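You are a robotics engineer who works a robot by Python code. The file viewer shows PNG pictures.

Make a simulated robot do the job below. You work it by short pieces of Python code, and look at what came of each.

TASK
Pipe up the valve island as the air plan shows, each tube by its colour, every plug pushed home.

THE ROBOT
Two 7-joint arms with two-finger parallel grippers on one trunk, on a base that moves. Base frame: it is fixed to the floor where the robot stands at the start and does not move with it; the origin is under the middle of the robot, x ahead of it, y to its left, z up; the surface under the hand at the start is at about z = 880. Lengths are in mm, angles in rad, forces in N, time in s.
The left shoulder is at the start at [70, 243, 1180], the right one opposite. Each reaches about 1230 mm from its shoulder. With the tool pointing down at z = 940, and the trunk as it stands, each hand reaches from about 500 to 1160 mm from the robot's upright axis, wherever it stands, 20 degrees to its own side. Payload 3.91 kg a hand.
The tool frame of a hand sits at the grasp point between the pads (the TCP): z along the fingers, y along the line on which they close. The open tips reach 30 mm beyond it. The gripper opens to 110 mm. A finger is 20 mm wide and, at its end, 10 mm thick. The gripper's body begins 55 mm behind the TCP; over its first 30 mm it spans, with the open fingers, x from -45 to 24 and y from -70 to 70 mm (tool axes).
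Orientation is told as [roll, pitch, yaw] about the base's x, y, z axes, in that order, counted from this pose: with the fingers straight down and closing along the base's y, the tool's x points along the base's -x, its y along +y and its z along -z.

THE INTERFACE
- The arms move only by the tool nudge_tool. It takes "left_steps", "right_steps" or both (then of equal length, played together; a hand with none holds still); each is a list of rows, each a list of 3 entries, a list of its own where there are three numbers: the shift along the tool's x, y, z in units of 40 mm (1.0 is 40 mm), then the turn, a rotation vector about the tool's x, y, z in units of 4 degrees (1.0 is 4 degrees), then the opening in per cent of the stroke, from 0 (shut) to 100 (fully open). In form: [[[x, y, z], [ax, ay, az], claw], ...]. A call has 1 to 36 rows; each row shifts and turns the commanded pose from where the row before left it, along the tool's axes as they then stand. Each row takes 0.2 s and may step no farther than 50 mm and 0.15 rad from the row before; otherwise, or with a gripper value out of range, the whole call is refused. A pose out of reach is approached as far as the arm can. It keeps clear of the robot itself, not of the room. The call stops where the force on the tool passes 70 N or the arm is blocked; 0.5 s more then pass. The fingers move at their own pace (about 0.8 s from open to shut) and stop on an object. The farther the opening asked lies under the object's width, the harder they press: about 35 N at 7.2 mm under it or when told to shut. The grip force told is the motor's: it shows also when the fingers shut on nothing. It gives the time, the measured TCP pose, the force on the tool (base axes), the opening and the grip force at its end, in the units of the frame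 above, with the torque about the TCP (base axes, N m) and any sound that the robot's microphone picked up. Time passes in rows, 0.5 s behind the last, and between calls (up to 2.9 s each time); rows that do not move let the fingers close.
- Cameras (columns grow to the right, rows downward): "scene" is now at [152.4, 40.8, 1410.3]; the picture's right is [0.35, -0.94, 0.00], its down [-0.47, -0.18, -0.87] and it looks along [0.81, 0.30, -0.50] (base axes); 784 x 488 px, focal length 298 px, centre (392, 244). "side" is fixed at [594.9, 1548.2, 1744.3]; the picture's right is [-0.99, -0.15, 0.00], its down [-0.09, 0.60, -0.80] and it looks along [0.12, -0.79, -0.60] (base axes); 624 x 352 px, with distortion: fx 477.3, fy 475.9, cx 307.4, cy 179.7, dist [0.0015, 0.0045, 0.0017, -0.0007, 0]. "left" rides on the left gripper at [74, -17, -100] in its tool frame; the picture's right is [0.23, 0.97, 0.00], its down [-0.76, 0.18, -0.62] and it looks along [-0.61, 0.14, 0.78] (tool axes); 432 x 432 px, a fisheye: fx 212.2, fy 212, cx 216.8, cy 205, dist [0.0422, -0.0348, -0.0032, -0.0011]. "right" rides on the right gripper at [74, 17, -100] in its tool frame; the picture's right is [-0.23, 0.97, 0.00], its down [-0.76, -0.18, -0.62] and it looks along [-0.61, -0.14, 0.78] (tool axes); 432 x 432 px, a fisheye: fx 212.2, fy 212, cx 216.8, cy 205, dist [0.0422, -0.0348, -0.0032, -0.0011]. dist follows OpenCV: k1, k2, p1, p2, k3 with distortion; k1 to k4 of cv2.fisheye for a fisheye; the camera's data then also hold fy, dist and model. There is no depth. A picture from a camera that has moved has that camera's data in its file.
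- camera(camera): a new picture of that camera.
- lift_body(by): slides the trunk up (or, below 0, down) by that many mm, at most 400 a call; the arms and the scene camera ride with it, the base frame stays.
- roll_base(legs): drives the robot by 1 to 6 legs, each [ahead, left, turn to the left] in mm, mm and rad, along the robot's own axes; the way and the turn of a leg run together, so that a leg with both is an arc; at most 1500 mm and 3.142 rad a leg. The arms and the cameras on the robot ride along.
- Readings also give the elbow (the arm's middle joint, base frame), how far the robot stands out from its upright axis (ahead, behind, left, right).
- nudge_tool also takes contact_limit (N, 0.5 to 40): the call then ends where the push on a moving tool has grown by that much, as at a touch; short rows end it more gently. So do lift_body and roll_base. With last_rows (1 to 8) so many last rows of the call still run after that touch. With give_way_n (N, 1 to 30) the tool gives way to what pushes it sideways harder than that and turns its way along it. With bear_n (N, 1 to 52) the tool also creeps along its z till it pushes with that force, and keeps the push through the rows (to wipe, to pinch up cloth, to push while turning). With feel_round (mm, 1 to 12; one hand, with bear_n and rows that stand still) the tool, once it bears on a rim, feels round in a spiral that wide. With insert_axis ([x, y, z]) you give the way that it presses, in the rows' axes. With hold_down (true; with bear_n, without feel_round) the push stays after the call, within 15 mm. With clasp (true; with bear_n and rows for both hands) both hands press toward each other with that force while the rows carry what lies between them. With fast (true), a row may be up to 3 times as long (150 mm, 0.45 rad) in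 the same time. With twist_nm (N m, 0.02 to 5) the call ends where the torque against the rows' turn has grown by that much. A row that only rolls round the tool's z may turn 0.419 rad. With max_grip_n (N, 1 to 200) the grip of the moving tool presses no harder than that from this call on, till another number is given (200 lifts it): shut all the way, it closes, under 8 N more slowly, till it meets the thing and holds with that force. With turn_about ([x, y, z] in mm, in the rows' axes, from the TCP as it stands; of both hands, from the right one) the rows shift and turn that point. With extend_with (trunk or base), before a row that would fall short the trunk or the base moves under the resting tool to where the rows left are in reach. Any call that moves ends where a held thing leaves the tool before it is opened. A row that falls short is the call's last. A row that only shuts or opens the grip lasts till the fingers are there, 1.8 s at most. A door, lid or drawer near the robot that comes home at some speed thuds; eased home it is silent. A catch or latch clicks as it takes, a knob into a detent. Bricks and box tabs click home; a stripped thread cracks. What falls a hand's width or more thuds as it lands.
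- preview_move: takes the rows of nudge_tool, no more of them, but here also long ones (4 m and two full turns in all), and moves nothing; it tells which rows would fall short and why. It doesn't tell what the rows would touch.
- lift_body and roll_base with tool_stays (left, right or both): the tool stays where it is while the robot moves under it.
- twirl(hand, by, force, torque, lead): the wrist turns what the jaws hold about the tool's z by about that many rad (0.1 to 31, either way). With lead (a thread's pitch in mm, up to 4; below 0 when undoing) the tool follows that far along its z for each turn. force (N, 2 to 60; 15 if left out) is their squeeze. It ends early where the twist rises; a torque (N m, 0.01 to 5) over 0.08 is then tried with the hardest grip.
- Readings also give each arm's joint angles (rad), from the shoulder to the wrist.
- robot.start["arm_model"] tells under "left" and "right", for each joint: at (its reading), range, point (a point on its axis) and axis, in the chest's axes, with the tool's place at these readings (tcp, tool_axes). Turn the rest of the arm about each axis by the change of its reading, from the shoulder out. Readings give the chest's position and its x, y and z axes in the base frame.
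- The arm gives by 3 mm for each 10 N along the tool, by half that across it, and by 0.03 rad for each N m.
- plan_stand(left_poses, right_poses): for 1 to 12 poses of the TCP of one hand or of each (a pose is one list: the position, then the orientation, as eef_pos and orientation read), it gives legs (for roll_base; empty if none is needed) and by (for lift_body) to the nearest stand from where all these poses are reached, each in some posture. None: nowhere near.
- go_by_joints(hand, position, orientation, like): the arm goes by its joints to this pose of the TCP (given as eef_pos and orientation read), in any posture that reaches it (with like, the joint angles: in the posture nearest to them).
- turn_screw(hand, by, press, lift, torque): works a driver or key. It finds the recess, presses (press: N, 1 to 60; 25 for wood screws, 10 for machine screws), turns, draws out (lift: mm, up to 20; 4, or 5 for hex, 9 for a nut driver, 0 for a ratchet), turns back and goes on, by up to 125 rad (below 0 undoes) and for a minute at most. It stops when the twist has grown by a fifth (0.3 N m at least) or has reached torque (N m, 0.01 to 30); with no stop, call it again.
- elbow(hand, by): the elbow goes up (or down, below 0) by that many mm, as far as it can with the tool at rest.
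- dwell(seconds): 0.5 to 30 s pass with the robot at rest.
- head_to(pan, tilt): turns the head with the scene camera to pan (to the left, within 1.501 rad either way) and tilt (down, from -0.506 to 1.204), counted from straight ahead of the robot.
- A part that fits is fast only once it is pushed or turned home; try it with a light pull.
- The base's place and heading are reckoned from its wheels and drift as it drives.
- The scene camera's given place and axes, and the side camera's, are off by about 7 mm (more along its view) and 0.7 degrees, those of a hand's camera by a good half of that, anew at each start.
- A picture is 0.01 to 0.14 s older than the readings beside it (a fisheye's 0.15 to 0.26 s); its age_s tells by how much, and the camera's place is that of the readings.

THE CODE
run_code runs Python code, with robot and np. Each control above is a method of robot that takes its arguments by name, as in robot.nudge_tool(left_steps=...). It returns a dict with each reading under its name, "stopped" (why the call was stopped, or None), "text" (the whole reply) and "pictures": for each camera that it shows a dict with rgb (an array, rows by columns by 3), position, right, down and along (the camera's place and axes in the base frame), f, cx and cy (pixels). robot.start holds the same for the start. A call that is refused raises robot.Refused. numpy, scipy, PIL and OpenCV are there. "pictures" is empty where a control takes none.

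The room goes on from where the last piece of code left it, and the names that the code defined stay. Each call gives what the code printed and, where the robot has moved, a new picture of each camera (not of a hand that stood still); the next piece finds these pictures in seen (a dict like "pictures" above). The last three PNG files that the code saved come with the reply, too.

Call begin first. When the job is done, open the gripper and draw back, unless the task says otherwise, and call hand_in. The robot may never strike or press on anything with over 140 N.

Request:
begin()

```text
The code runs in /workdir/runs/start0.
time_s: 0.0
left_eef_pos: [539.8, 661.6, 1210.9]
left_orientation: [-0.002, 0.002, 0.001]
left_contact_force: [-0.9, 0.5, 0.4]
left_wrist_torque: [0.03, 0.03, -0.01]
left_gripper_width: 109.9
left_grasp_force: 0.1
left_joint angles: [0.525, 1.686, -0.155, 1.916, 1.796, -1.878, 0.344]
left_elbow: [70.1, 778.2, 1247.0]
right_eef_pos: [630.5, 118.4, 1195.8]
right_orientation: [-0.001, 0.001, 0.0]
right_contact_force: [0.3, -0.2, -0.3]
right_wrist_torque: [-0.01, -0.01, -0.01]
right_gripper_width: 110.0
right_grasp_force: 0.1
right_joint angles: [1.552, 0.253, -1.134, 1.847, -1.473, 1.986, -1.532]
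right_elbow: [602.3, -343.1, 1185.1]
trunk travel left (down, up): [-625.0, 315.0]
robot x, y, heading: [3.0, 3.4, 0.004]
stands out: [705.0, 270.0, 867.0, 421.0]
chest position: [9.5, 6.0, 1179.5]
chest axes: [[1.0, 0.0, -0.0077], [0.0, 1.0, -0.0048], [0.0077, 0.0048, 1.0]]
head pan, tilt: [0.356, 0.515]
at 0 s; pictures: scene, right, left, side
```

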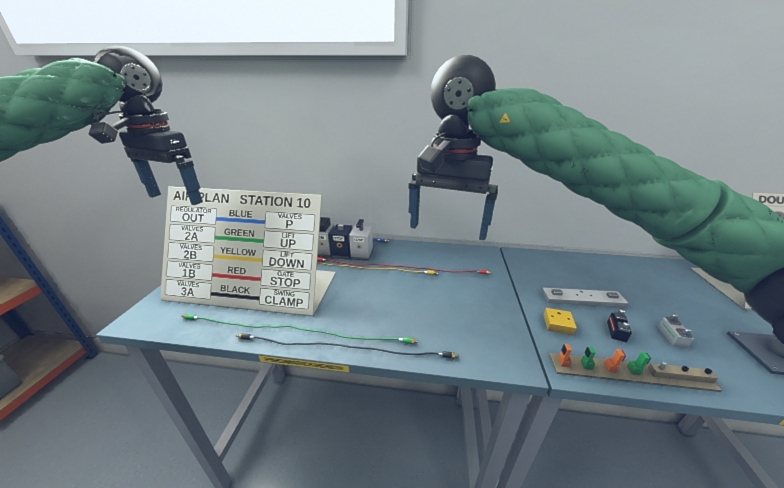

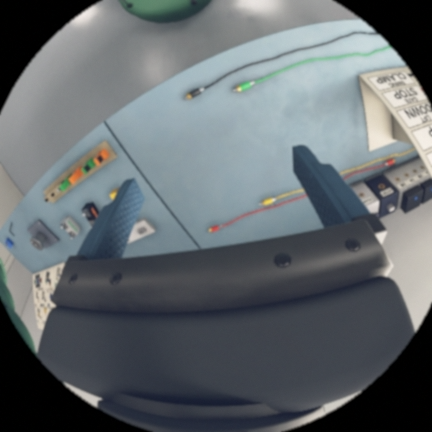

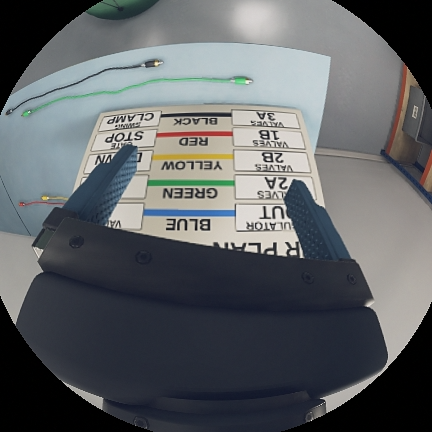

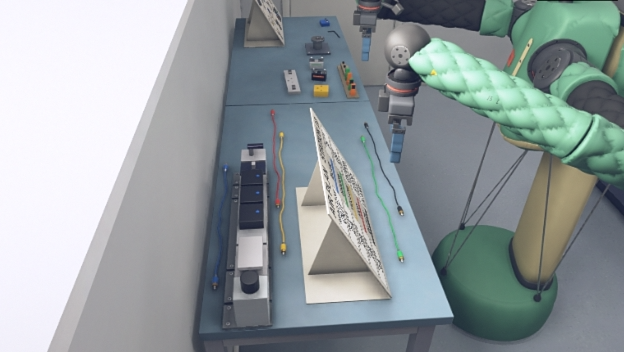

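```python
from PIL import Image
import cv2, json
S=robot.start
print(S.keys())
for k,v in S['pictures'].items():
    print(k,{a:(b if a!='rgb' else b.shape) for a,b in v.items()})
print(json.dumps(S['arm_model'],default=str))
def up(img,box=None,s=3,name='a.png'):
    im=Image.fromarray(np.asarray(img).astype(np.uint8))
    if box: im=im.crop(box)
    im=im.resize((int(im.width*s),int(im.height*s)),Image.LANCZOS); im.save(name)
up(S['pictures']['scene']['rgb'],(140,170,520,380),3.5,'a.png')
up(S['pictures']['side']['rgb'],(180,90,460,345),4,'b.png')
```

```text
dict_keys(['stopped', 'text', 'time_s', 'left_eef_pos', 'left_orientation', 'left_contact_force', 'left_wrist_torque', 'left_gripper_width', 'left_grasp_force', 'left_joint angles', 'left_elbow', 'right_eef_pos', 'right_orientation', 'right_contact_force', 'right_wrist_torque', 'right_gripper_width', 'right_grasp_force', 'right_joint angles', 'right_elbow', 'trunk travel left (down, up)', 'robot x, y, heading', 'stands out', 'chest position', 'chest axes', 'head pan, tilt', 'pictures', 'arm_model'])
scene {'position': array([ 152.4,   40.8, 1410.3]), 'right': array([ 0.3488, -0.9372,  0.0018]), 'down': array([-0.4678, -0.1758, -0.8662]), 'along': array([ 0.8121,  0.3013, -0.4997]), 'f': 297.5, 'cx': 392.0, 'cy': 244.0, 'age_s': 0.018, 'rgb': (488, 784, 3)}
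right {'position': array([ 557.4,  134.4, 1296.9]), 'right': array([ 2.271e-01,  9.738e-01, -9.000e-04]), 'down': array([ 0.7614, -0.177 ,  0.6237]), 'along': array([ 0.6072, -0.1423, -0.7817]), 'f': 212.2, 'cx': 216.8, 'cy': 205.0, 'fy': 212.0, 'dist': array([ 0.0422, -0.0348, -0.0032, -0.0011]), 'model': 'fisheye', 'age_s': 0.2, 'rgb': (432, 432, 3)}
left {'position': array([ 467.4,  644.5, 1311.1]), 'right': array([-0.2298,  0.9732, -0.002 ]), 'down': array([0.7623, 0.1813, 0.6213]), 'along': array([ 0.605 ,  0.1412, -0.7836]), 'f': 212.2, 'cx': 216.8, 'cy': 205.0, 'fy': 212.0, 'dist': array([ 0.0422, -0.0348, -0.0032, -0.0011]), 'model': 'fisheye', 'age_s': 0.206, 'rgb': (432, 432, 3)}
side {'position': array([ 594.9, 1548.2, 1744.3]), 'right': array([-0.9885, -0.1515,  0.    ]), 'down': array([-0.0913,  0.5956, -0.7981]), 'along': array([ 0.1209, -0.7889, -0.6025]), 'f': 477.3, 'cx': 307.4, 'cy': 179.7, 'fy': 475.9, 'dist': array([ 0.0015,  0.0045,  0.0017, -0.0007,  0.    ]), 'model': 'radial', 'age_s': 0.064, 'rgb': (352, 624, 3)}
{"left": {"at": [0.52447, 1.68651, -0.15533, 1.91724, 1.79594, -1.8778, 0.34383], "range": [[-1.15192, 2.96706], [-0.40143, 2.56563], [-2.56563, 2.56563], [0.03491, 2.51327], [-2.86234, 2.86234], [-2.00713, 2.00713], [-3.00197, 3.00197]], "point": [[60.9, 150.2, 1.9], [60.9, 236.8, 2.4], [51.4, 397.9, 19.3], [63.7, 774.3, 72.4], [216.2, 757.8, 130.5], [519.6, 648.5, 236.3], [520.4, 648.9, 181.3]], "axis": [[0.0, -1.0, -0.0048], [0.8617, -0.0024, 0.5075], [0.0586, -0.9928, -0.1043], [0.3646, 0.1185, -0.9236], [-0.894, 0.3219, -0.3117], [-0.3352, -0.9421, -0.0115], [-0.0132, -0.0075, 0.9999]], "slides": [false, false, false, false, false, false, false], "tcp": [522.1, 649.9, 46.3], "tool_axes": [[-0.9999, -0.0019, -0.0132], [-0.002, 1.0, 0.0074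], [0.0132, 0.0075, -0.9999]]}, "right": {"at": [1.55195, 0.25272, -1.13516, 1.84656, -1.47306, 1.98653, -1.53257], "range": [[-1.15192, 2.96706], [-0.40143, 2.56563], [-2.56563, 2.56563], [0.03491, 2.51327], [-2.86234, 2.86234], [-2.00713, 2.00713], [-3.00197, 3.00197]], "point": [[60.9, -161.5, 0.4], [60.9, -248.2, 0.0], [218.0, -288.7, -1.9], [593.1, -350.9, 9.3], [623.5, -205.5, 78.8], [609.6, 103.7, 218.3], [610.4, 104.2, 163.3]], "axis": [[0.0, -1.0, -0.0048], [-0.0111, 0.0048, -0.9999], [0.9682, -0.25, -0.0119], [-0.0955, -0.4129, 0.9058], [-0.0409, 0.9108, 0.4109], [-0.9992, -0.0381, -0.015], [0.0147, 0.0083, -0.9999]], "slides": [false, false, false, false, false, false, false], "tcp": [612.4, 105.3, 28.3], "tool_axes": [[-0.9999, 0.0001, -0.0147], [0.0, 1.0, 0.0083], [0.0147, 0.0083, -0.9999]]}}
at 0 s; pictures: a.png, b.png
```

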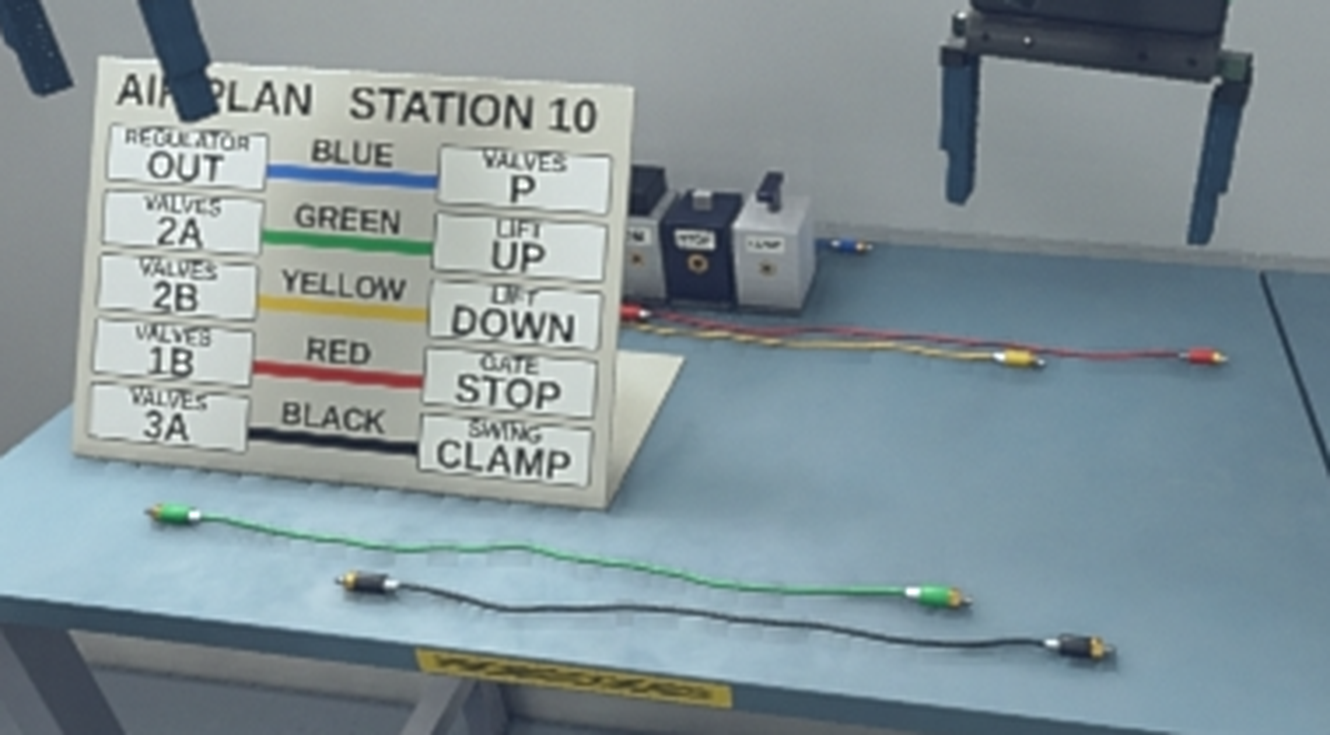

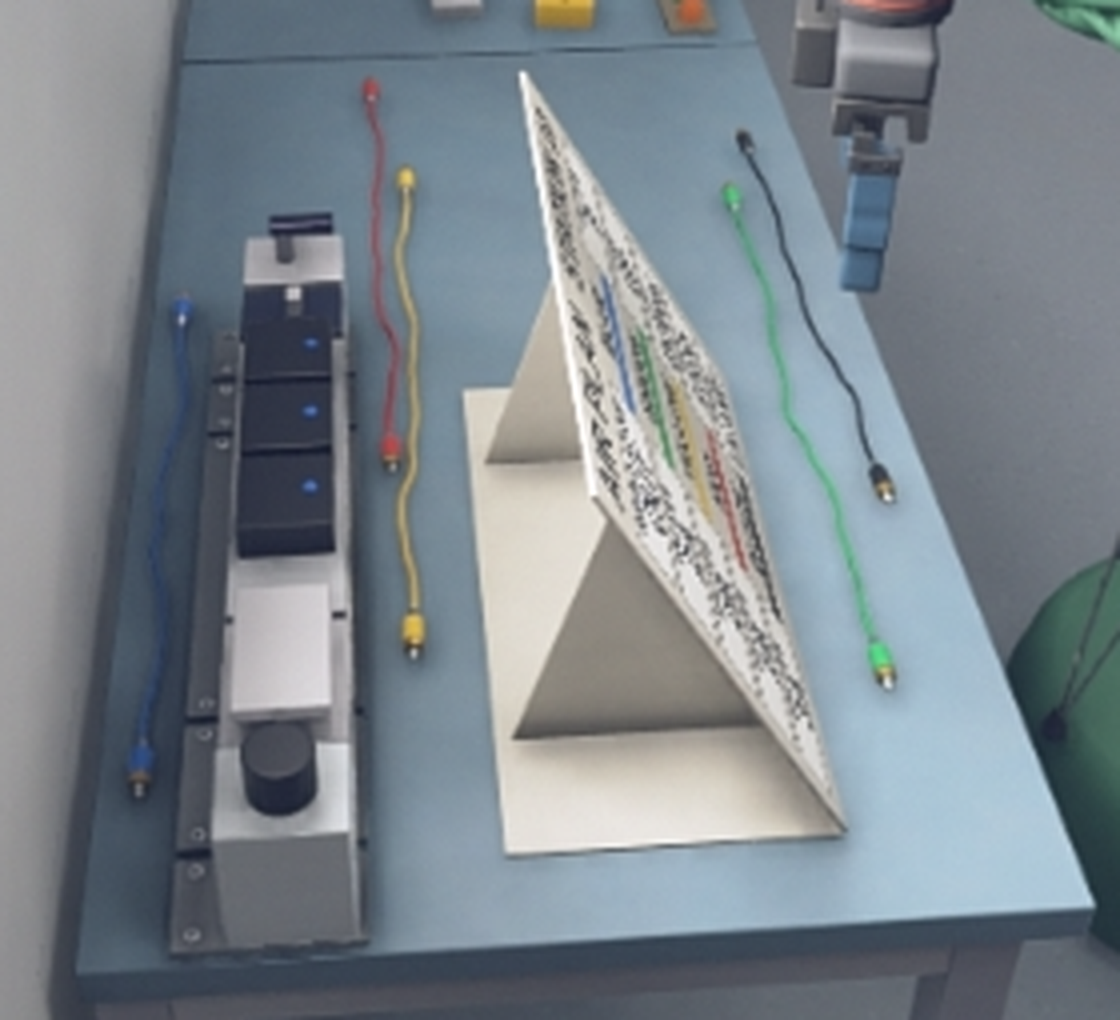

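```python
from scipy.spatial.transform import Rotation as Rot
np.set_printoptions(precision=1,suppress=True,linewidth=150)
def ray(p,u,v):
    f=p['f']; fy=p.get('fy',f); K=np.array([[f,0,p['cx']],[0,fy,p['cy']],[0,0,1.]])
    pt=np.array([[[u,v]]],float)
    m=p.get('model')
    if m=='fisheye':
        xd=(u-p['cx'])/f; yd=(v-p['cy'])/fy; rd=np.hypot(xd,yd); k=p['dist']; th=rd
        for _ in range(30):
            g=th*(1+k[0]*th**2+k[1]*th**4+k[2]*th**6+k[3]*th**8)-rd
            dg=1+3*k[0]*th**2+5*k[1]*th**4+7*k[2]*th**6+9*k[3]*th**8
            th-=g/dg
        d=np.array([xd/max(rd,1e-9)*np.sin(th),yd/max(rd,1e-9)*np.sin(th),np.cos(th)])
    elif m=='radial':
        x,y=cv2.undistortPoints(pt,K,np.array(p['dist']))[0,0]; d=np.array([x,y,1.])
    else: d=np.array([(u-p['cx'])/f,(v-p['cy'])/fy,1.])
    w=d[0]*np.array(p['right'])+d[1]*np.array(p['down'])+d[2]*np.array(p['along'])
    return np.array(p['position'],float),w/np.linalg.norm(w)
def proj(p,X):
    X=np.atleast_2d(np.array(X,float))-np.array(p['position'])
    c=np.stack([X@np.array(p['right']),X@np.array(p['down']),X@np.array(p['along'])],1)
    f=p['f']; fy=p.get('fy',f); m=p.get('model')
    if m=='fisheye':
        r=np.hypot(c[:,0],c[:,1]); th=np.arctan2(r,c[:,2]); k=p['dist']
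        td=th*(1+k[0]*th**2+k[1]*th**4+k[2]*th**6+k[3]*th**8)
        x=c[:,0]/np.maximum(r,1e-9)*td; y=c[:,1]/np.maximum(r,1e-9)*td
    else:
        x=c[:,0]/c[:,2]; y=c[:,1]/c[:,2]
        if m=='radial':
            k1,k2,p1,p2,k3=p['dist']; r2=x*x+y*y; s=1+k1*r2+k2*r2*r2+k3*r2**3
            x,y=x*s+2*p1*x*y+p2*(r2+2*x*x), y*s+p1*(r2+2*y*y)+2*p2*x*y
    o=np.stack([x*f+p['cx'],y*fy+p['cy']],1)
    return o[0] if len(o)==1 else o
def onplane(p,u,v,z=880,ax=2):
    o,d=ray(p,u,v); return o+d*(z-o[ax])/d[ax]
def tri(obs):
    A=np.zeros((3,3)); b=np.zeros(3); R=[]
    for p,u,v in obs:
        o,d=ray(p,u,v); M=np.eye(3)-np.outer(d,d); A+=M; b+=M@o; R.append((o,M))
    X=np.linalg.solve(A,b)
    return X,[round(float(np.linalg.norm(M@(X-o))),1) for o,M in R]
P0=S['pictures']; sc=P0['scene']; sd=P0['side']
def A(u,v): return (sc,140+u/3.5,170+v/3.5)
def B(u,v): return (sd,180+u/4,90+v/4)
for n,a,b in [('green L',A(172,515),B(880,660)),('green R',A(942,597),B(732,195)),('black L',A(368,583),B(880,478)),('black R',A(1080,647),B(743,140)),('red R',A(1203,356),B(371,90)),('yellow R',A(1018,358),B(406,178)),('blue R',A(847,246),B(182,310)),('red L',A(630,313),B(390,447)),('card TL',A(100,56),B(595,495)),('card TR',A(634,87),B(522,72)),('card BL',A(74,453),B(845,828)),('card base back R',A(684,355),B(463,391)),('clamp top',A(810,197),B(343,236))]:
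    print(n,tri([a,b]), onplane(*a,z=885), onplane(*b,z=885))
for n,b in [('card base back L',B(505,853)),('yellow L',B(413,630)),('blue L',B(140,758)),('isl front L',B(368,940)),('isl back L',B(171,950)),('table FL',B(1090,905)),('table BL',B(78,975)),('isl front R',B(355,372))]:
    print(n,onplane(*b))
```

```text
green L (array([492. , 697.9, 887.2]), [2.9, 2.9]) [490.3 700.9 885. ] [494.3 694.2 885. ]
green R (array([614.7, 168.5, 883.7]), [2.7, 2.7]) [610.1 168.8 885. ] [616.7 167.2 885. ]
black L (array([491.7, 523.1, 886.4]), [2.8, 2.8]) [489.6 524.6 885. ] [494.  519.5 885. ]
black R (array([609.4,  76.5, 882.9]), [4.3, 4.3]) [602.3  77.6 885. ] [612.5  74.3 885. ]
red R (array([954.2,  36.3, 882.7]), [2.7, 2.7]) [946.1  37.2 885. ] [955.6  35.6 885. ]
yellow R (array([891.3, 186.8, 885.1]), [3.0, 3.0]) [886.6 187.2 885. ] [893.8 182.1 885. ]
blue R (array([1025. ,  401.8,  884.2]), [2.8, 2.8]) [1018.6  400.7  885. ] [1027.2  399.2  885. ]
red L (array([832.8, 540.9, 885.6]), [2.2, 2.2]) [830.3 541.  885. ] [834.9 537.9 885. ]
card TL (array([ 659.5,  864.7, 1146.6]), [1.2, 1.2]) [1166.6 1684.5  885. ] [686.3 567.1 885. ]
card TR (array([ 754.3,  453.8, 1144.1]), [0.3, 0.3]) [1338.7  855.2  885. ] [823.4 -19.5 885. ]
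card BL (array([513.3, 829.6, 885.5]), [0.9, 0.9]) [512.6 830.4 885. ] [514.1 828.8 885. ]
card base back R (array([794.9, 463.6, 881.3]), [1.1, 1.1]) [788.9 460.5 885. ] [795.1 466.9 885. ]
clamp top (array([903.6, 397.3, 980.9]), [15.8, 15.8]) [1108.5  482.1  885. ] [927.2 278.6 885. ]
card base back L [701.2 871.  880. ]
yellow L [785.4 707.6 880. ]
blue L [923.8 835.1 880. ]
isl front L [764.8 938.9 880. ]
isl back L [867.  960.8 880. ]
table FL [381.1 857.2 880. ]
table BL [910.8 983.1 880. ]
isl front R [879.6 450.1 880. ]
at 0 s; pictures: none, as the robot has not moved
```

```python
TH=0.2265
RT=Rot.from_euler('z',TH).as_matrix()
def T(X): return np.asarray(X,float)@RT   # base -> table (u,v,z)
def Bf(U): return np.asarray(U,float)@RT.T
def onu(p,u,v,uu):
    o,d=ray(p,u,v); o=T(o); d=T(d); return o+d*(uu-o[0])/d[0]
print('shelf foot',T(onplane(sc,90,357,0)), 'wall/floor',T(onplane(sc,110,345,0)))
print('table back edge',T(onplane(sc,500,247)),T(onplane(sc,400,240)), T(onplane(sd,200,333)),T(onplane(sd,226,105)))
print('whiteboard',onu(sc,408,56,1120),onu(sc,20,55,1120))
print('table legs',T(onplane(sc,225,485,0)),T(onplane(sc,278,378,0)),T(onplane(sc,97,335)),T(onplane(sc,548,391)))
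R0=np.diag([-1.,1,-1])
def ori2R(o): return Rot.from_euler('xyz',o).as_matrix()@R0
def R2ori(R): return Rot.from_matrix(R@R0.T).as_euler('xyz')
AM=S['arm_model']
def fk(hand,q,chest_p,chest_ax):
    m=AM[hand]; R=np.eye(3); t=np.zeros(3); pts=[]; axs=[]
    for i in range(7):
        p=np.array(m['point'][i]); a=np.array(m['axis'][i]); a=a/np.linalg.norm(a)
        pts.append(R@p+t); axs.append(R@a)
        Ri=Rot.from_rotvec(a*(q[i]-m['at'][i])).as_matrix()
        t=R@(p-Ri@p)+t; R=R@Ri
    tcp=R@np.array(m['tcp'])+t; Rt=R@np.array(m['tool_axes']).T
    C=np.array(chest_ax).T; c=np.array(chest_p)
    return C@tcp+c, C@Rt, np.array(pts)@C.T+c, np.array(axs)@C.T
for h in ('left','right'):
    r=fk(h,S[h+'_joint angles'],S['chest position'],S['chest axes']); print(h,r[0],S[h+'_eef_pos'],np.round(R2ori(r[1])*1000),'\n',r[2])
print(S['text'])
```

```text
shelf foot [1073.8 1860.9    0. ] wall/floor [1165.  1829.3    0. ]
table back edge [1098.6 -254.9  880. ] [1102.2   98.4  880. ] [1107.4  751.7  880. ] [1115.2 -260.6  880. ]
whiteboard [1120.    87.  1449.3] [1120.  1330.6 1456.3]
table legs [609.4 725.9   0. ] [1086.2  736.2   -0. ] [558.4 748.8 880. ] [ 548.  -247.1  880. ]
left [ 532.2  656.5 1219. ] [539.8, 661.6, 1210.9] [ 2. -6.  3.] 
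 [[  70.4  156.2 1180.2]
 [  70.4  242.8 1180.3]
 [  61.1  404.  1196.4]
 [  73.9  780.7 1247.5]
 [ 226.8  764.6 1304.6]
 [ 531.   656.2 1409. ]
 [ 531.4  656.3 1354. ]]
right [ 622.   111.4 1203.1] [630.5, 118.4, 1195.8] [ 5. -7. -1.] 
 [[  70.4 -155.5 1180.2]
 [  70.4 -242.2 1180.2]
 [ 227.5 -282.8 1177.3]
 [ 602.6 -345.  1186. ]
 [ 633.5 -199.4 1254.7]
 [ 620.6  110.4 1393.2]
 [ 621.   110.7 1338.2]]
time_s: 0.0
left_eef_pos: [539.8, 661.6, 1210.9]
left_orientation: [-0.002, 0.002, 0.001]
left_contact_force: [-0.9, 0.5, 0.4]
left_wrist_torque: [0.03, 0.03, -0.01]
left_gripper_width: 109.9
left_grasp_force: 0.1
left_joint angles: [0.525, 1.686, -0.155, 1.916, 1.796, -1.878, 0.344]
left_elbow: [70.1, 778.2, 1247.0]
right_eef_pos: [630.5, 118.4, 1195.8]
right_orientation: [-0.001, 0.001, 0.0]
right_contact_force: [0.3, -0.2, -0.3]
right_wrist_torque: [-0.01, -0.01, -0.01]
right_gripper_width: 110.0
right_grasp_force: 0.1
right_joint angles: [1.552, 0.253, -1.134, 1.847, -1.473, 1.986, -1.532]
right_elbow: [602.3, -343.1, 1185.1]
trunk travel left (down, up): [-625.0, 315.0]
robot x, y, heading: [3.0, 3.4, 0.004]
stands out: [705.0, 270.0, 867.0, 421.0]
chest position: [9.5, 6.0, 1179.5]
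chest axes: [[1.0, 0.0, -0.0077], [0.0, 1.0, -0.0048], [0.0077, 0.0048, 1.0]]
head pan, tilt: [0.356, 0.515]
at 0 s; pictures: none, as the robot has not moved
```

```python
C0=np.array(S['chest axes']).T; c0=np.array(S['chest position'])
MOD={}
for h in ('left','right'):
    m=AM[h]
    MOD[h]=dict(at=np.array(m['at']),rng=np.array(m['range']),pt=np.array(m['point'])@C0.T+c0-[1.5,0,1179.5],ax=np.array([a/np.linalg.norm(a) for a in np.array(m['axis'])@C0.T]),tcp=C0@np.array(m['tcp'])+c0-[1.5,0,1180.5],Rt=C0@np.array(m['tool_axes']).T)
def rod(a,t):
    K=np.array([[0,-a[2],a[1]],[a[2],0,-a[0]],[-a[1],a[0],0]]); return np.eye(3)+np.sin(t)*K+(1-np.cos(t))*K@K
def fk(hand,q,c=None,C=None):
    if c is None: c=np.array(last['chest position']); C=np.array(last['chest axes']).T
    m=MOD[hand]; R=C.copy(); t=np.array(c,float); pts=[]; axs=[]
    for i in range(7):
        p=m['pt'][i]; a=m['ax'][i]
        pts.append(R@p+t); axs.append(R@a)
        Ri=rod(a,q[i]-m['at'][i]); t=R@(p-Ri@p)+t; R=R@Ri
    return R@m['tcp']+t, R@m['Rt'], np.array(pts), np.array(axs)
last=S
def show(r,hands=('left','right')):
    print('t',r['time_s'],'stopped:',r['stopped'])
    for h in hands:
        if h+'_eef_pos' in r:
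            o=R2ori(RT.T@ori2R(r[h+'_orientation']))
            print(' ',h,'uvz',T(r[h+'_eef_pos']),'ori(deg,table)',np.degrees(o),'F',T(r[h+'_contact_force']),'w',r[h+'_gripper_width'],'gf',r[h+'_grasp_force'],'elb',T(r[h+'_elbow']),'q',r[h+'_joint angles'])
    for k in r:
        if 'sound' in k or 'heard' in k: print('  ',k,r[k])
last=robot.lift_body(by=290); show(last)
tgt=Bf([190,300,0]); 
# arc leg: go there in two legs (translate, then turn)
last=robot.roll_base(legs=[[tgt[0]-3,tgt[1]-3.4,0],[0,0,TH-0.004]]); show(last); print(last['text'])
last=robot.head_to(pan=0.1,tilt=0.85)
```

```text
t 4.2 stopped: None
  left uvz [ 676.8  524.3 1498.9] ori(deg,table) [ -0.2   0.2 -12.8] F [0.3 0.9 0.2] w 109.9 gf 0.0 elb [ 243.1  745.1 1543.2] q [0.545, 1.693, -0.182, 1.922, 1.803, -1.869, 0.346]
  right uvz [ 642.8  -27.6 1485.5] ori(deg,table) [ -0.2   0.1 -13. ] F [-0.4 -0.3 -0.4] w 110.0 gf 0.0 elb [ 507.1 -474.1 1475.4] q [1.55, 0.255, -1.136, 1.85, -1.473, 1.986, -1.531]
t 8.8 stopped: None
  left uvz [ 723.5  974.4 1500.2] ori(deg,table) [-0.3  0.3  0.5] F [-0.2 -0.5  0.5] w 109.9 gf 0.1 elb [ 249.4 1086.5 1538.7] q [0.546, 1.698, -0.185, 1.923, 1.805, -1.868, 0.346]
  right uvz [ 816.9  429.7 1486.1] ori(deg,table) [-0.2  0.1  0.4] F [-0.1 -0.9  0.8] w 110.0 gf 0.1 elb [ 792.7  -34.5 1476.4] q [1.55, 0.255, -1.134, 1.854, -1.471, 1.988, -1.527]
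time_s: 8.8
left_eef_pos: [486.2, 1112.0, 1500.2]
left_orientation: [-0.005, 0.005, 0.236]
left_contact_force: [-0.1, -0.5, 0.5]
left_wrist_torque: [0.01, 0.0, 0.01]
left_gripper_width: 109.9
left_grasp_force: 0.1
left_joint angles: [0.546, 1.698, -0.185, 1.923, 1.805, -1.868, 0.346]
left_elbow: [-1.0, 1114.7, 1538.7]
right_eef_pos: [699.5, 602.2, 1486.1]
right_orientation: [-0.003, 0.001, 0.233]
right_contact_force: [0.1, -0.9, 0.8]
right_wrist_torque: [0.02, 0.02, -0.01]
right_gripper_width: 110.0
right_grasp_force: 0.1
right_joint angles: [1.55, 0.255, -1.134, 1.854, -1.471, 1.988, -1.527]
right_elbow: [780.2, 144.4, 1476.4]
trunk travel left (down, up): [-916.0, 24.0]
robot x, y, heading: [119.0, 342.3, 0.232]
stands out: [705.0, 270.0, 871.0, 419.0]
chest position: [124.7, 352.7, 1469.7]
chest axes: [[0.9727, 0.232, -0.007], [-0.2321, 0.9727, -0.0063], [0.0053, 0.0077, 1.0]]
head pan, tilt: [0.356, 0.515]
at 10 s; pictures: scene, right, left, side
```

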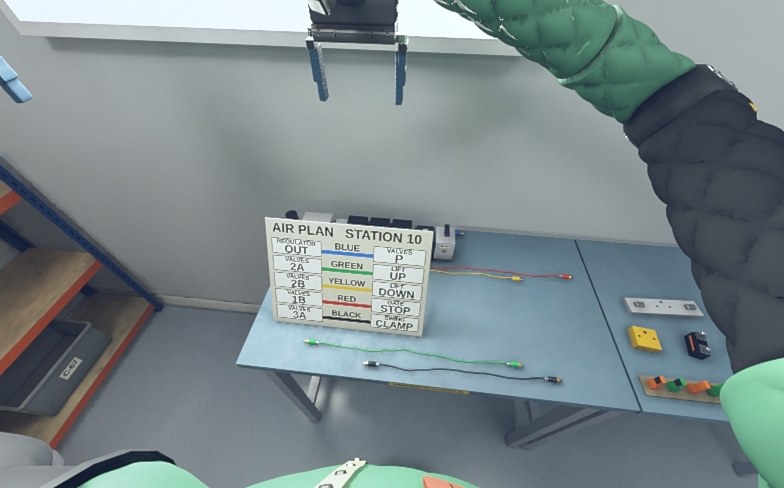

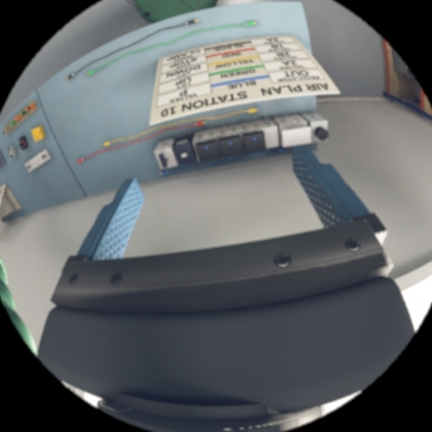

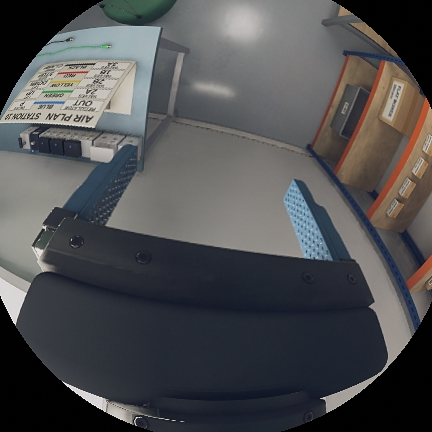

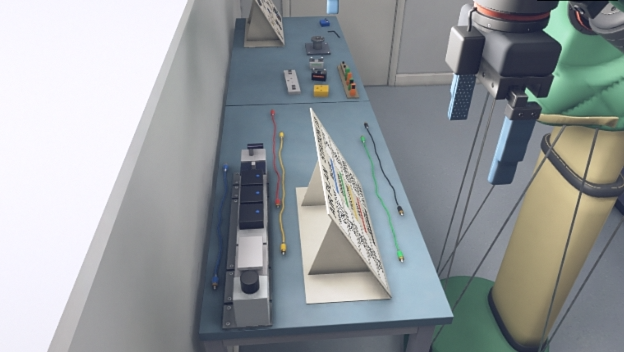

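```python
def toolpts(r,h,pts):
    R=ori2R(r[h+'_orientation']); return np.array(r[h+'_eef_pos'])+np.array(pts,float)@R.T
def mark(p,X,box,s,name,labels=None,col=(255,0,0)):
    im=Image.fromarray(np.asarray(p['rgb']).astype(np.uint8))
    if box is None: box=(0,0,im.width,im.height)
    im=im.crop(box); im=np.array(im.resize((int(im.width*s),int(im.height*s)),Image.LANCZOS))
    if X is not None and len(X):
        uv=np.atleast_2d(proj(p,X))
        for i,(u,v) in enumerate(uv):
            q=(int(round((u-box[0])*s)),int(round((v-box[1])*s)))
            cv2.circle(im,q,3,col,1)
            if labels: cv2.putText(im,str(labels[i]),(q[0]+4,q[1]-4),cv2.FONT_HERSHEY_SIMPLEX,0.45,col,1)
    Image.fromarray(im).save(name)
pts=[[0,0,0],[0,55,30],[0,-55,30],[74,-17,-100],[24,70,-55],[-45,70,-55],[24,-70,-55],[-45,-70,-55],[0,0,-135]]
mark(seen['side'],toolpts(last,'left',pts),(420,0,624,200),5,'a.png',[str(p) for p in pts])
mark(P0['scene'],toolpts(S,'left',pts),(70,30,240,220),5,'b.png',[str(p) for p in pts])
pts=[[0,0,0],[0,55,30],[0,-55,30],[74,17,-100],[24,70,-55],[-45,70,-55],[24,-70,-55],[-45,-70,-55],[0,0,-135]]
mark(P0['scene'],toolpts(S,'right',pts),(380,40,550,250),5,'c.png',[str(p) for p in pts])
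```

```text
at 10 s; pictures: a.png, b.png, c.png
```

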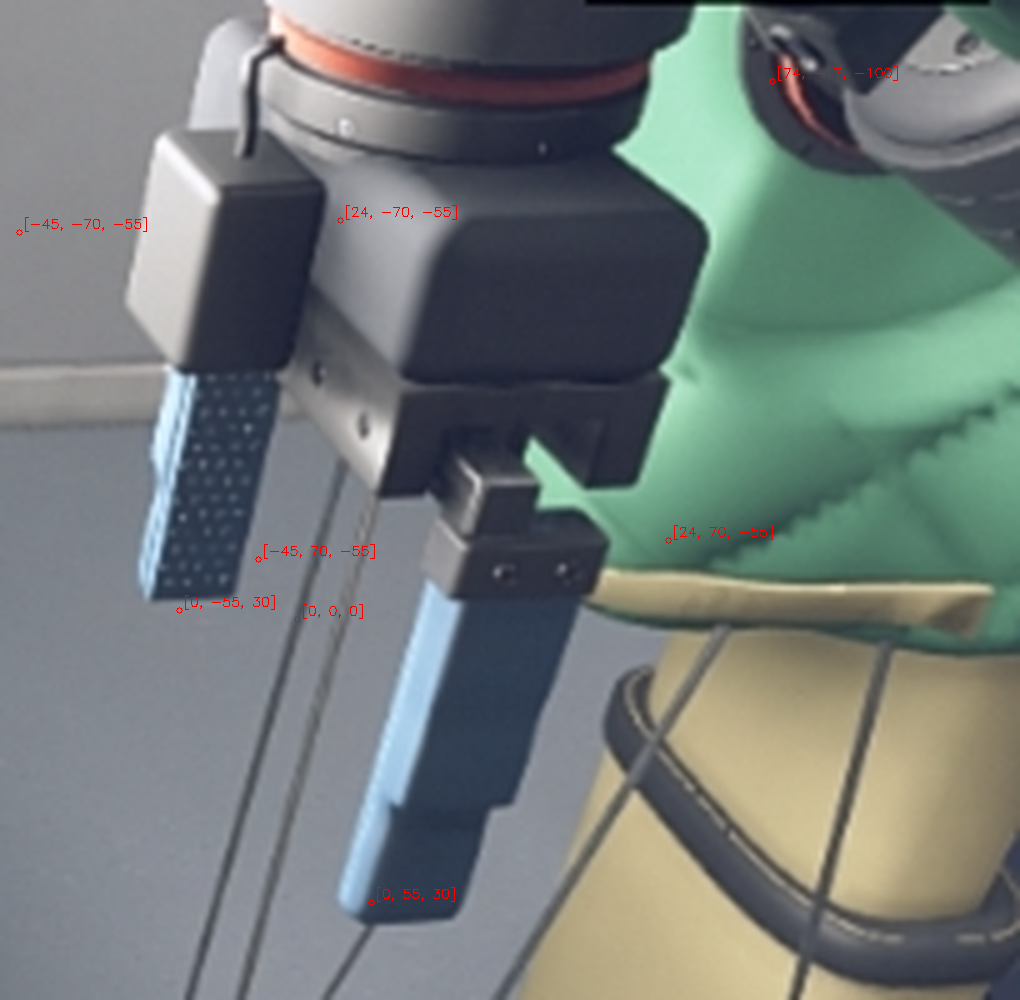

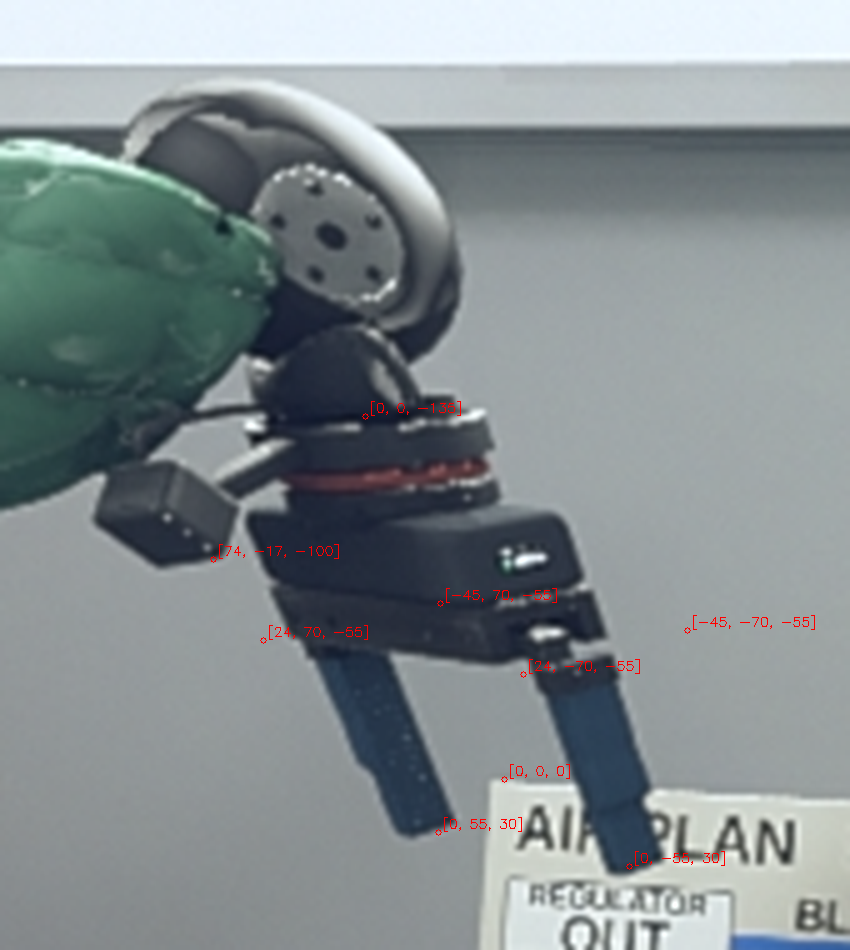

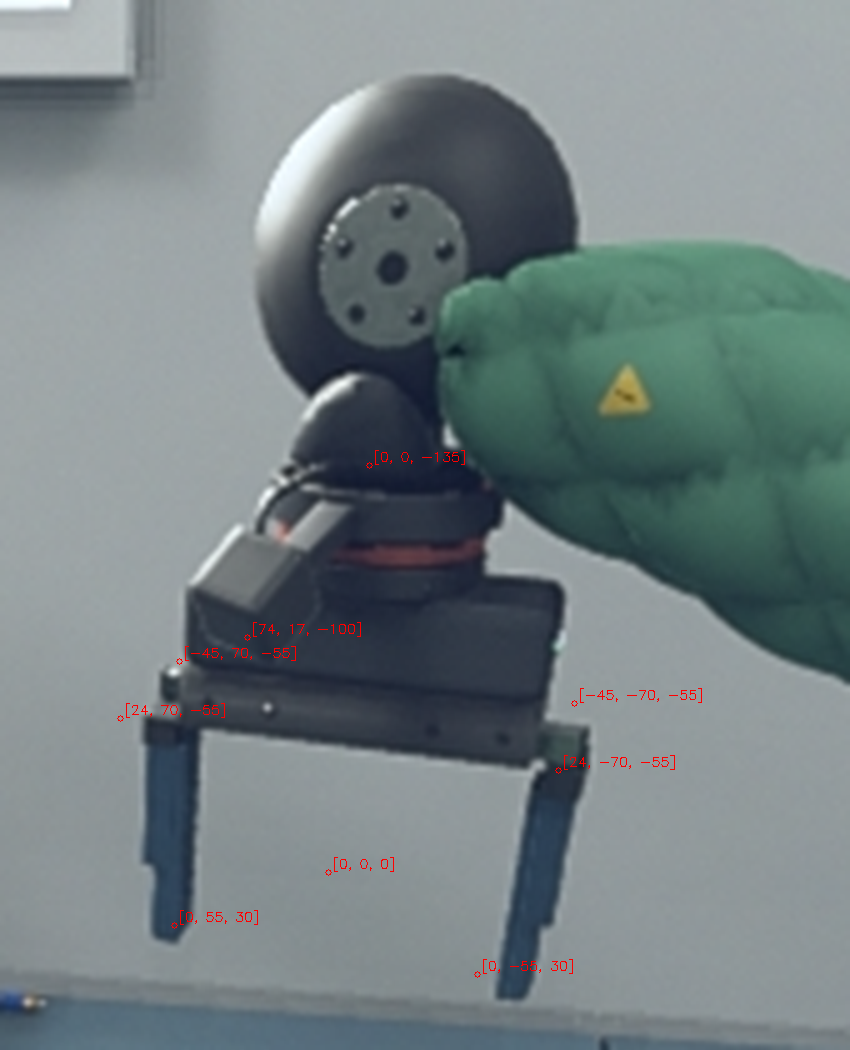

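```python
def RU(roll=0,pitch=0,yaw=0):
    "orientation in table frame, degrees -> base R"
    return RT@Rot.from_euler('xyz',np.radians([roll,pitch,yaw])).as_matrix()@R0
claw={'left':100,'right':100}
def pose(h,r=None):
    r=r or last
    return np.array(r[h+'_eef_pos'],float),ori2R(r[h+'_orientation'])
def mkrows(p0,Ra,wps,cl,step=35,ang=0.1):
    rows=[]; p=p0.copy(); R=Ra.copy()
    for (p1,R1) in wps:
        rv=Rot.from_matrix(R.T@R1).as_rotvec(); n=max(1,int(np.ceil(max(np.linalg.norm(p1-p)/step,np.linalg.norm(rv)/ang))))
        dp=(p1-p)/n; dR=Rot.from_rotvec(rv/n).as_matrix()
        for i in range(n):
            rows.append([list(map(float,R.T@dp/40)),list(map(float,np.degrees(rv/n)/4)),float(cl)]); R=R@dR
        p=p1.copy(); R=R1.copy()
    return rows
def move(h,uvz=None,R=None,cl=None,step=35,ang=0.1,via=(),quiet=False,hold=0,**kw):
    global last
    p0,Ra=pose(h)
    if cl is not None: claw[h]=cl
    wps=[(Bf(a),b if b is not None else (R if R is not None else Ra)) for a,b in via]+[(p0 if uvz is None else Bf(uvz),Ra if R is None else R)]
    rows=mkrows(p0,Ra,wps,claw[h],step,ang)+[[[0,0,0],[0,0,0],float(claw[h])]]*hold
    for i in range(0,len(rows),36):
        last=robot.nudge_tool(**{h+'_steps':rows[i:i+36]},**kw)
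        if last['stopped']: break
    if not quiet or last['stopped']: show(last,(h,))
    return last
def cam(n):
    r=robot.camera(camera=n); return r['pictures'][n]
move('right',[650,-100,1450],RU())
print(last['text'])
move('left',[900,700,1400],RU())
move('left',[930,640,1215],RU())
V={}
V['a']=cam('left')
up(V['a']['rgb'],None,2.5,'a.png')
```

```text
t 13.6 stopped: None
  right uvz [ 651.2 -100.8 1451.6] ori(deg,table) [ 0.1 -0.1  0.5] F [0.4 0.  0.4] w 110.0 gf 0.1 elb [ 347.  -473.4 1494.9] q [1.669, 1.484, -1.234, 2.388, -1.241, 1.855, -2.189]
time_s: 13.6
left_eef_pos: [487.5, 1109.4, 1502.3]
left_orientation: [-0.003, 0.003, 0.237]
left_contact_force: [0.1, 0.9, -0.6]
left_wrist_torque: [0.0, -0.04, 0.02]
left_gripper_width: 109.9
left_grasp_force: 0.0
left_joint angles: [0.531, 1.681, -0.171, 1.906, 1.791, -1.876, 0.333]
left_elbow: [9.5, 1118.7, 1535.1]
right_eef_pos: [657.2, 48.0, 1451.6]
right_orientation: [0.001, -0.001, 0.236]
right_contact_force: [0.4, 0.1, 0.4]
right_wrist_torque: [0.02, -0.01, 0.01]
right_gripper_width: 110.0
right_grasp_force: 0.1
right_joint angles: [1.669, 1.484, -1.234, 2.388, -1.241, 1.855, -2.189]
right_elbow: [444.5, -383.4, 1494.9]
right joints allow a turn about the tool's z of: [5.061, -0.698]
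trunk travel left (down, up): [-916.0, 24.0]
robot x, y, heading: [119.1, 342.2, 0.232]
stands out: [599.0, 270.0, 861.0, 863.0]
chest position: [119.7, 342.7, 1471.8]
chest axes: [[0.9727, 0.232, -0.0036], [-0.232, 0.9727, -0.0001], [0.0034, 0.0009, 1.0]]
head pan, tilt: [0.099, 0.852]
t 17.4 stopped: None
  left uvz [ 900.1  700.9 1400.6] ori(deg,table) [0.1 0.  0. ] F [ 0.1 -0.2  0.2] w 109.9 gf 0.1 elb [ 528.8 1015.8 1442.9] q [1.386, 1.093, -1.103, 1.915, 1.585, -1.88, 0.798]
t 19.2 stopped: None
  left uvz [ 929.9  639.3 1214.2] ori(deg,table) [0.2 0.  0. ] F [-0.4 -1.  -0.3] w 109.9 gf 0.0 elb [ 560.3  983.4 1364.9] q [1.189, 0.993, -1.206, 1.887, 1.381, -1.669, 0.84]
at 19 s; pictures: scene, right, left, side, a.png
```

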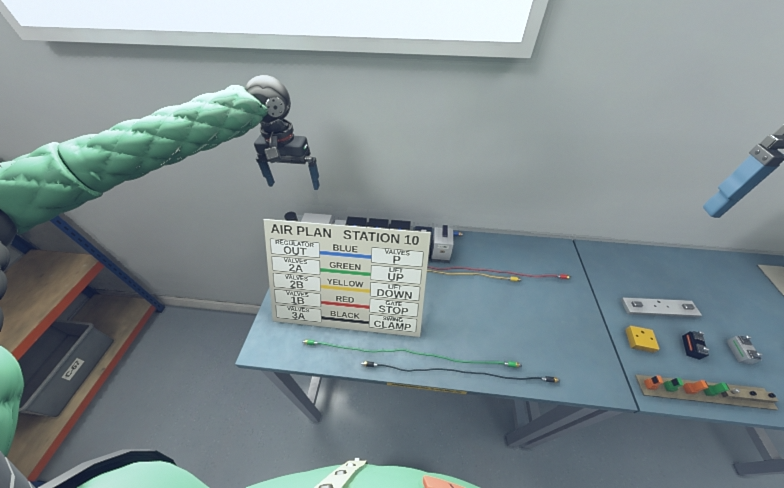

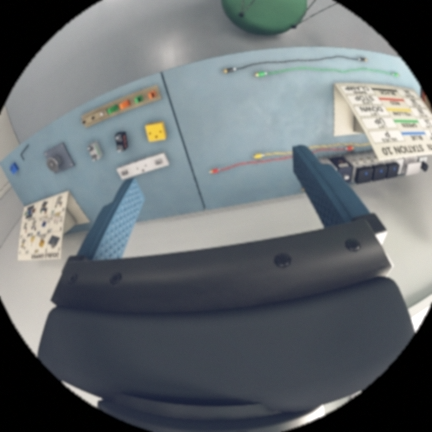

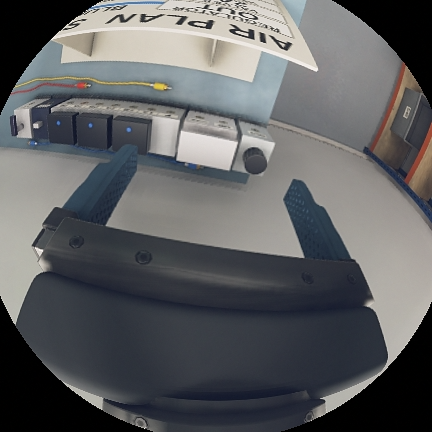

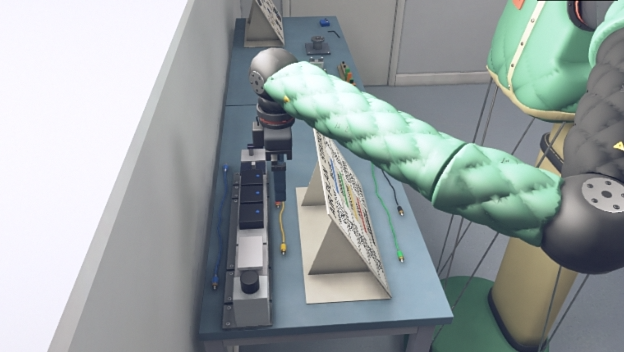

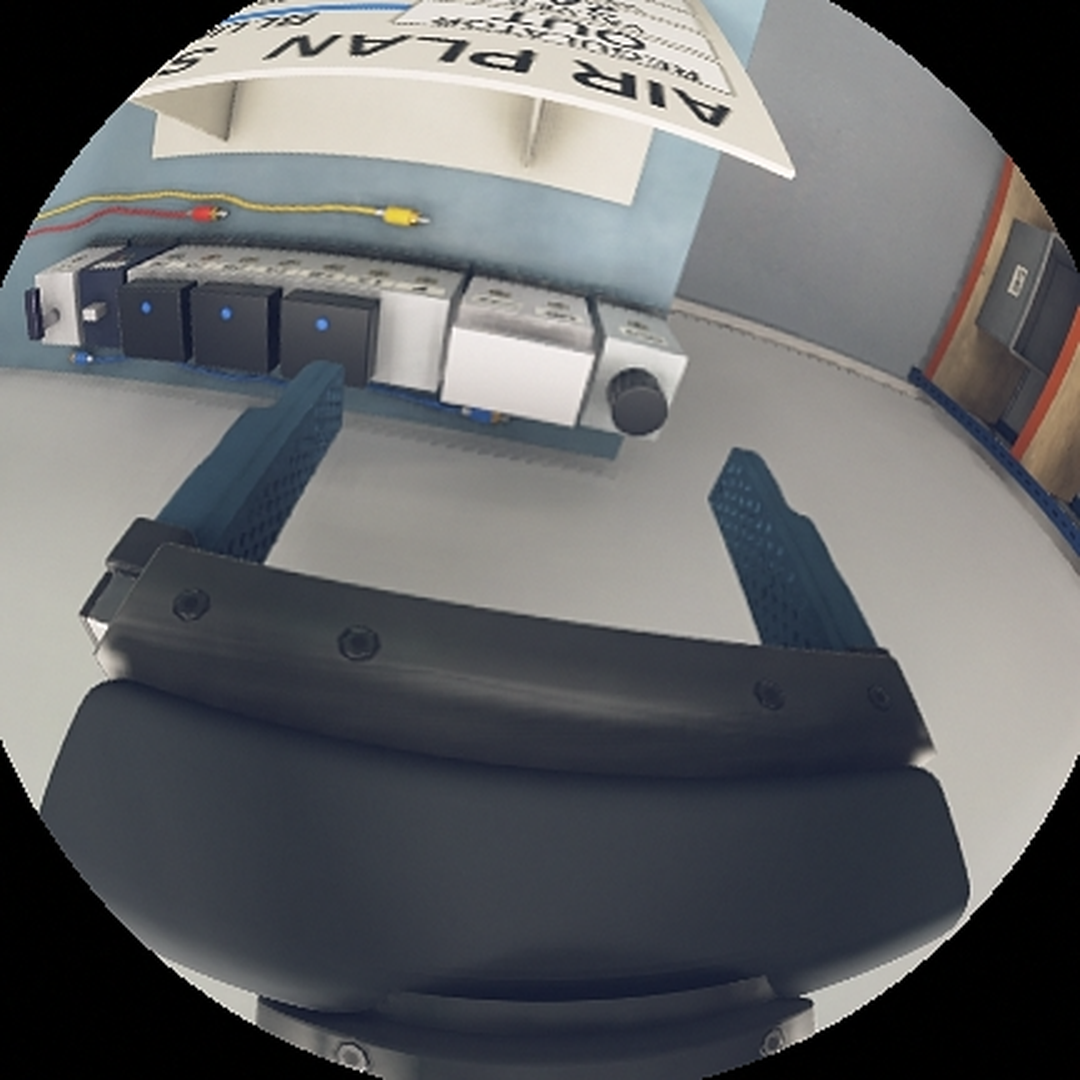

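```python
def ortho(p,plane,val,r1,r2,s=3,name=None,grid=50,interp=cv2.INTER_CUBIC):
    "plane 'u': horizontal = v (left high), vertical = z ; plane 'z': horizontal = v (left high), vertical = u (far up)"
    a=np.arange(r1[1],r1[0],-1/s); b=np.arange(r2[1],r2[0],-1/s); Ag,Bg=np.meshgrid(a,b)
    U=np.stack([np.full(Ag.size,float(val)),Ag.ravel(),Bg.ravel()],1) if plane=='u' else np.stack([Bg.ravel(),Ag.ravel(),np.full(Ag.size,float(val))],1)
    uv=proj(p,Bf(U)).astype(np.float32)
    im=cv2.remap(np.asarray(p['rgb']).astype(np.uint8),uv[:,0].reshape(Ag.shape)-0.5+0.0,uv[:,1].reshape(Ag.shape)-0.5+0.0,interp)
    if grid:
        im=im.copy()
        for v in np.arange(np.ceil(r1[0]/grid)*grid,r1[1],grid):
            x=int(round((r1[1]-v)*s)); cv2.line(im,(x,0),(x,10),(255,0,0),1); cv2.putText(im,str(int(v)),(x+2,22),cv2.FONT_HERSHEY_SIMPLEX,0.45,(255,0,0),1)
            for w in np.arange(np.ceil(r2[0]/grid)*grid,r2[1],grid):
                y=int(round((r2[1]-w)*s)); cv2.drawMarker(im,(x,y),(255,0,0),cv2.MARKER_CROSS,5,1)
        for w in np.arange(np.ceil(r2[0]/grid)*grid,r2[1],grid):
            y=int(round((r2[1]-w)*s)); cv2.line(im,(0,y),(10,y),(255,0,0),1); cv2.putText(im,str(int(w)),(12,y+4),cv2.FONT_HERSHEY_SIMPLEX,0.45,(255,0,0),1)
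    if name: Image.fromarray(im).save(name)
    return im
move('left',[930,640,1100],RU()); V['b']=cam('left')
move('left',[930,520,1100],RU()); V['c']=cam('left')
move('left',[930,400,1100],RU()); V['d']=cam('left')
ims=[ortho(V[k],'u',962,(220,760),(870,1030),2.6) for k in 'bcd']
Image.fromarray(np.vstack(ims)).save('a.png')
up(V['c']['rgb'],(0,0,432,260),3.2,'b.png')
```

```text
t 21.0 stopped: None
  left uvz [ 930.7  638.9 1100.7] ori(deg,table) [-0.3  0.1  0. ] F [ 0.1 -0.2 -0.8] w 109.9 gf 0.1 elb [ 555.9  977.7 1326.6] q [1.066, 0.97, -1.258, 1.827, 1.272, -1.524, 0.812]
t 22.4 stopped: None
  left uvz [ 929.7  517.3 1099.8] ori(deg,table) [-0.3  0.1  0. ] F [ 0.3 -0.5 -0.4] w 109.9 gf 0.0 elb [ 612.1  917.2 1296.8] q [1.094, 0.808, -1.283, 1.85, 1.239, -1.585, 0.984]
t 23.7 stopped: None
  left uvz [ 929.6  403.2 1097.2] ori(deg,table) [ 0.5 -0.3  0.2] F [ 0.6  0.5 -0.5] w 109.9 gf 0.3 elb [ 668.9  837.1 1274.9] q [1.11, 0.627, -1.311, 1.82, 1.194, -1.641, 1.126]
at 24 s; pictures: scene, left, side, a.png, b.png
```

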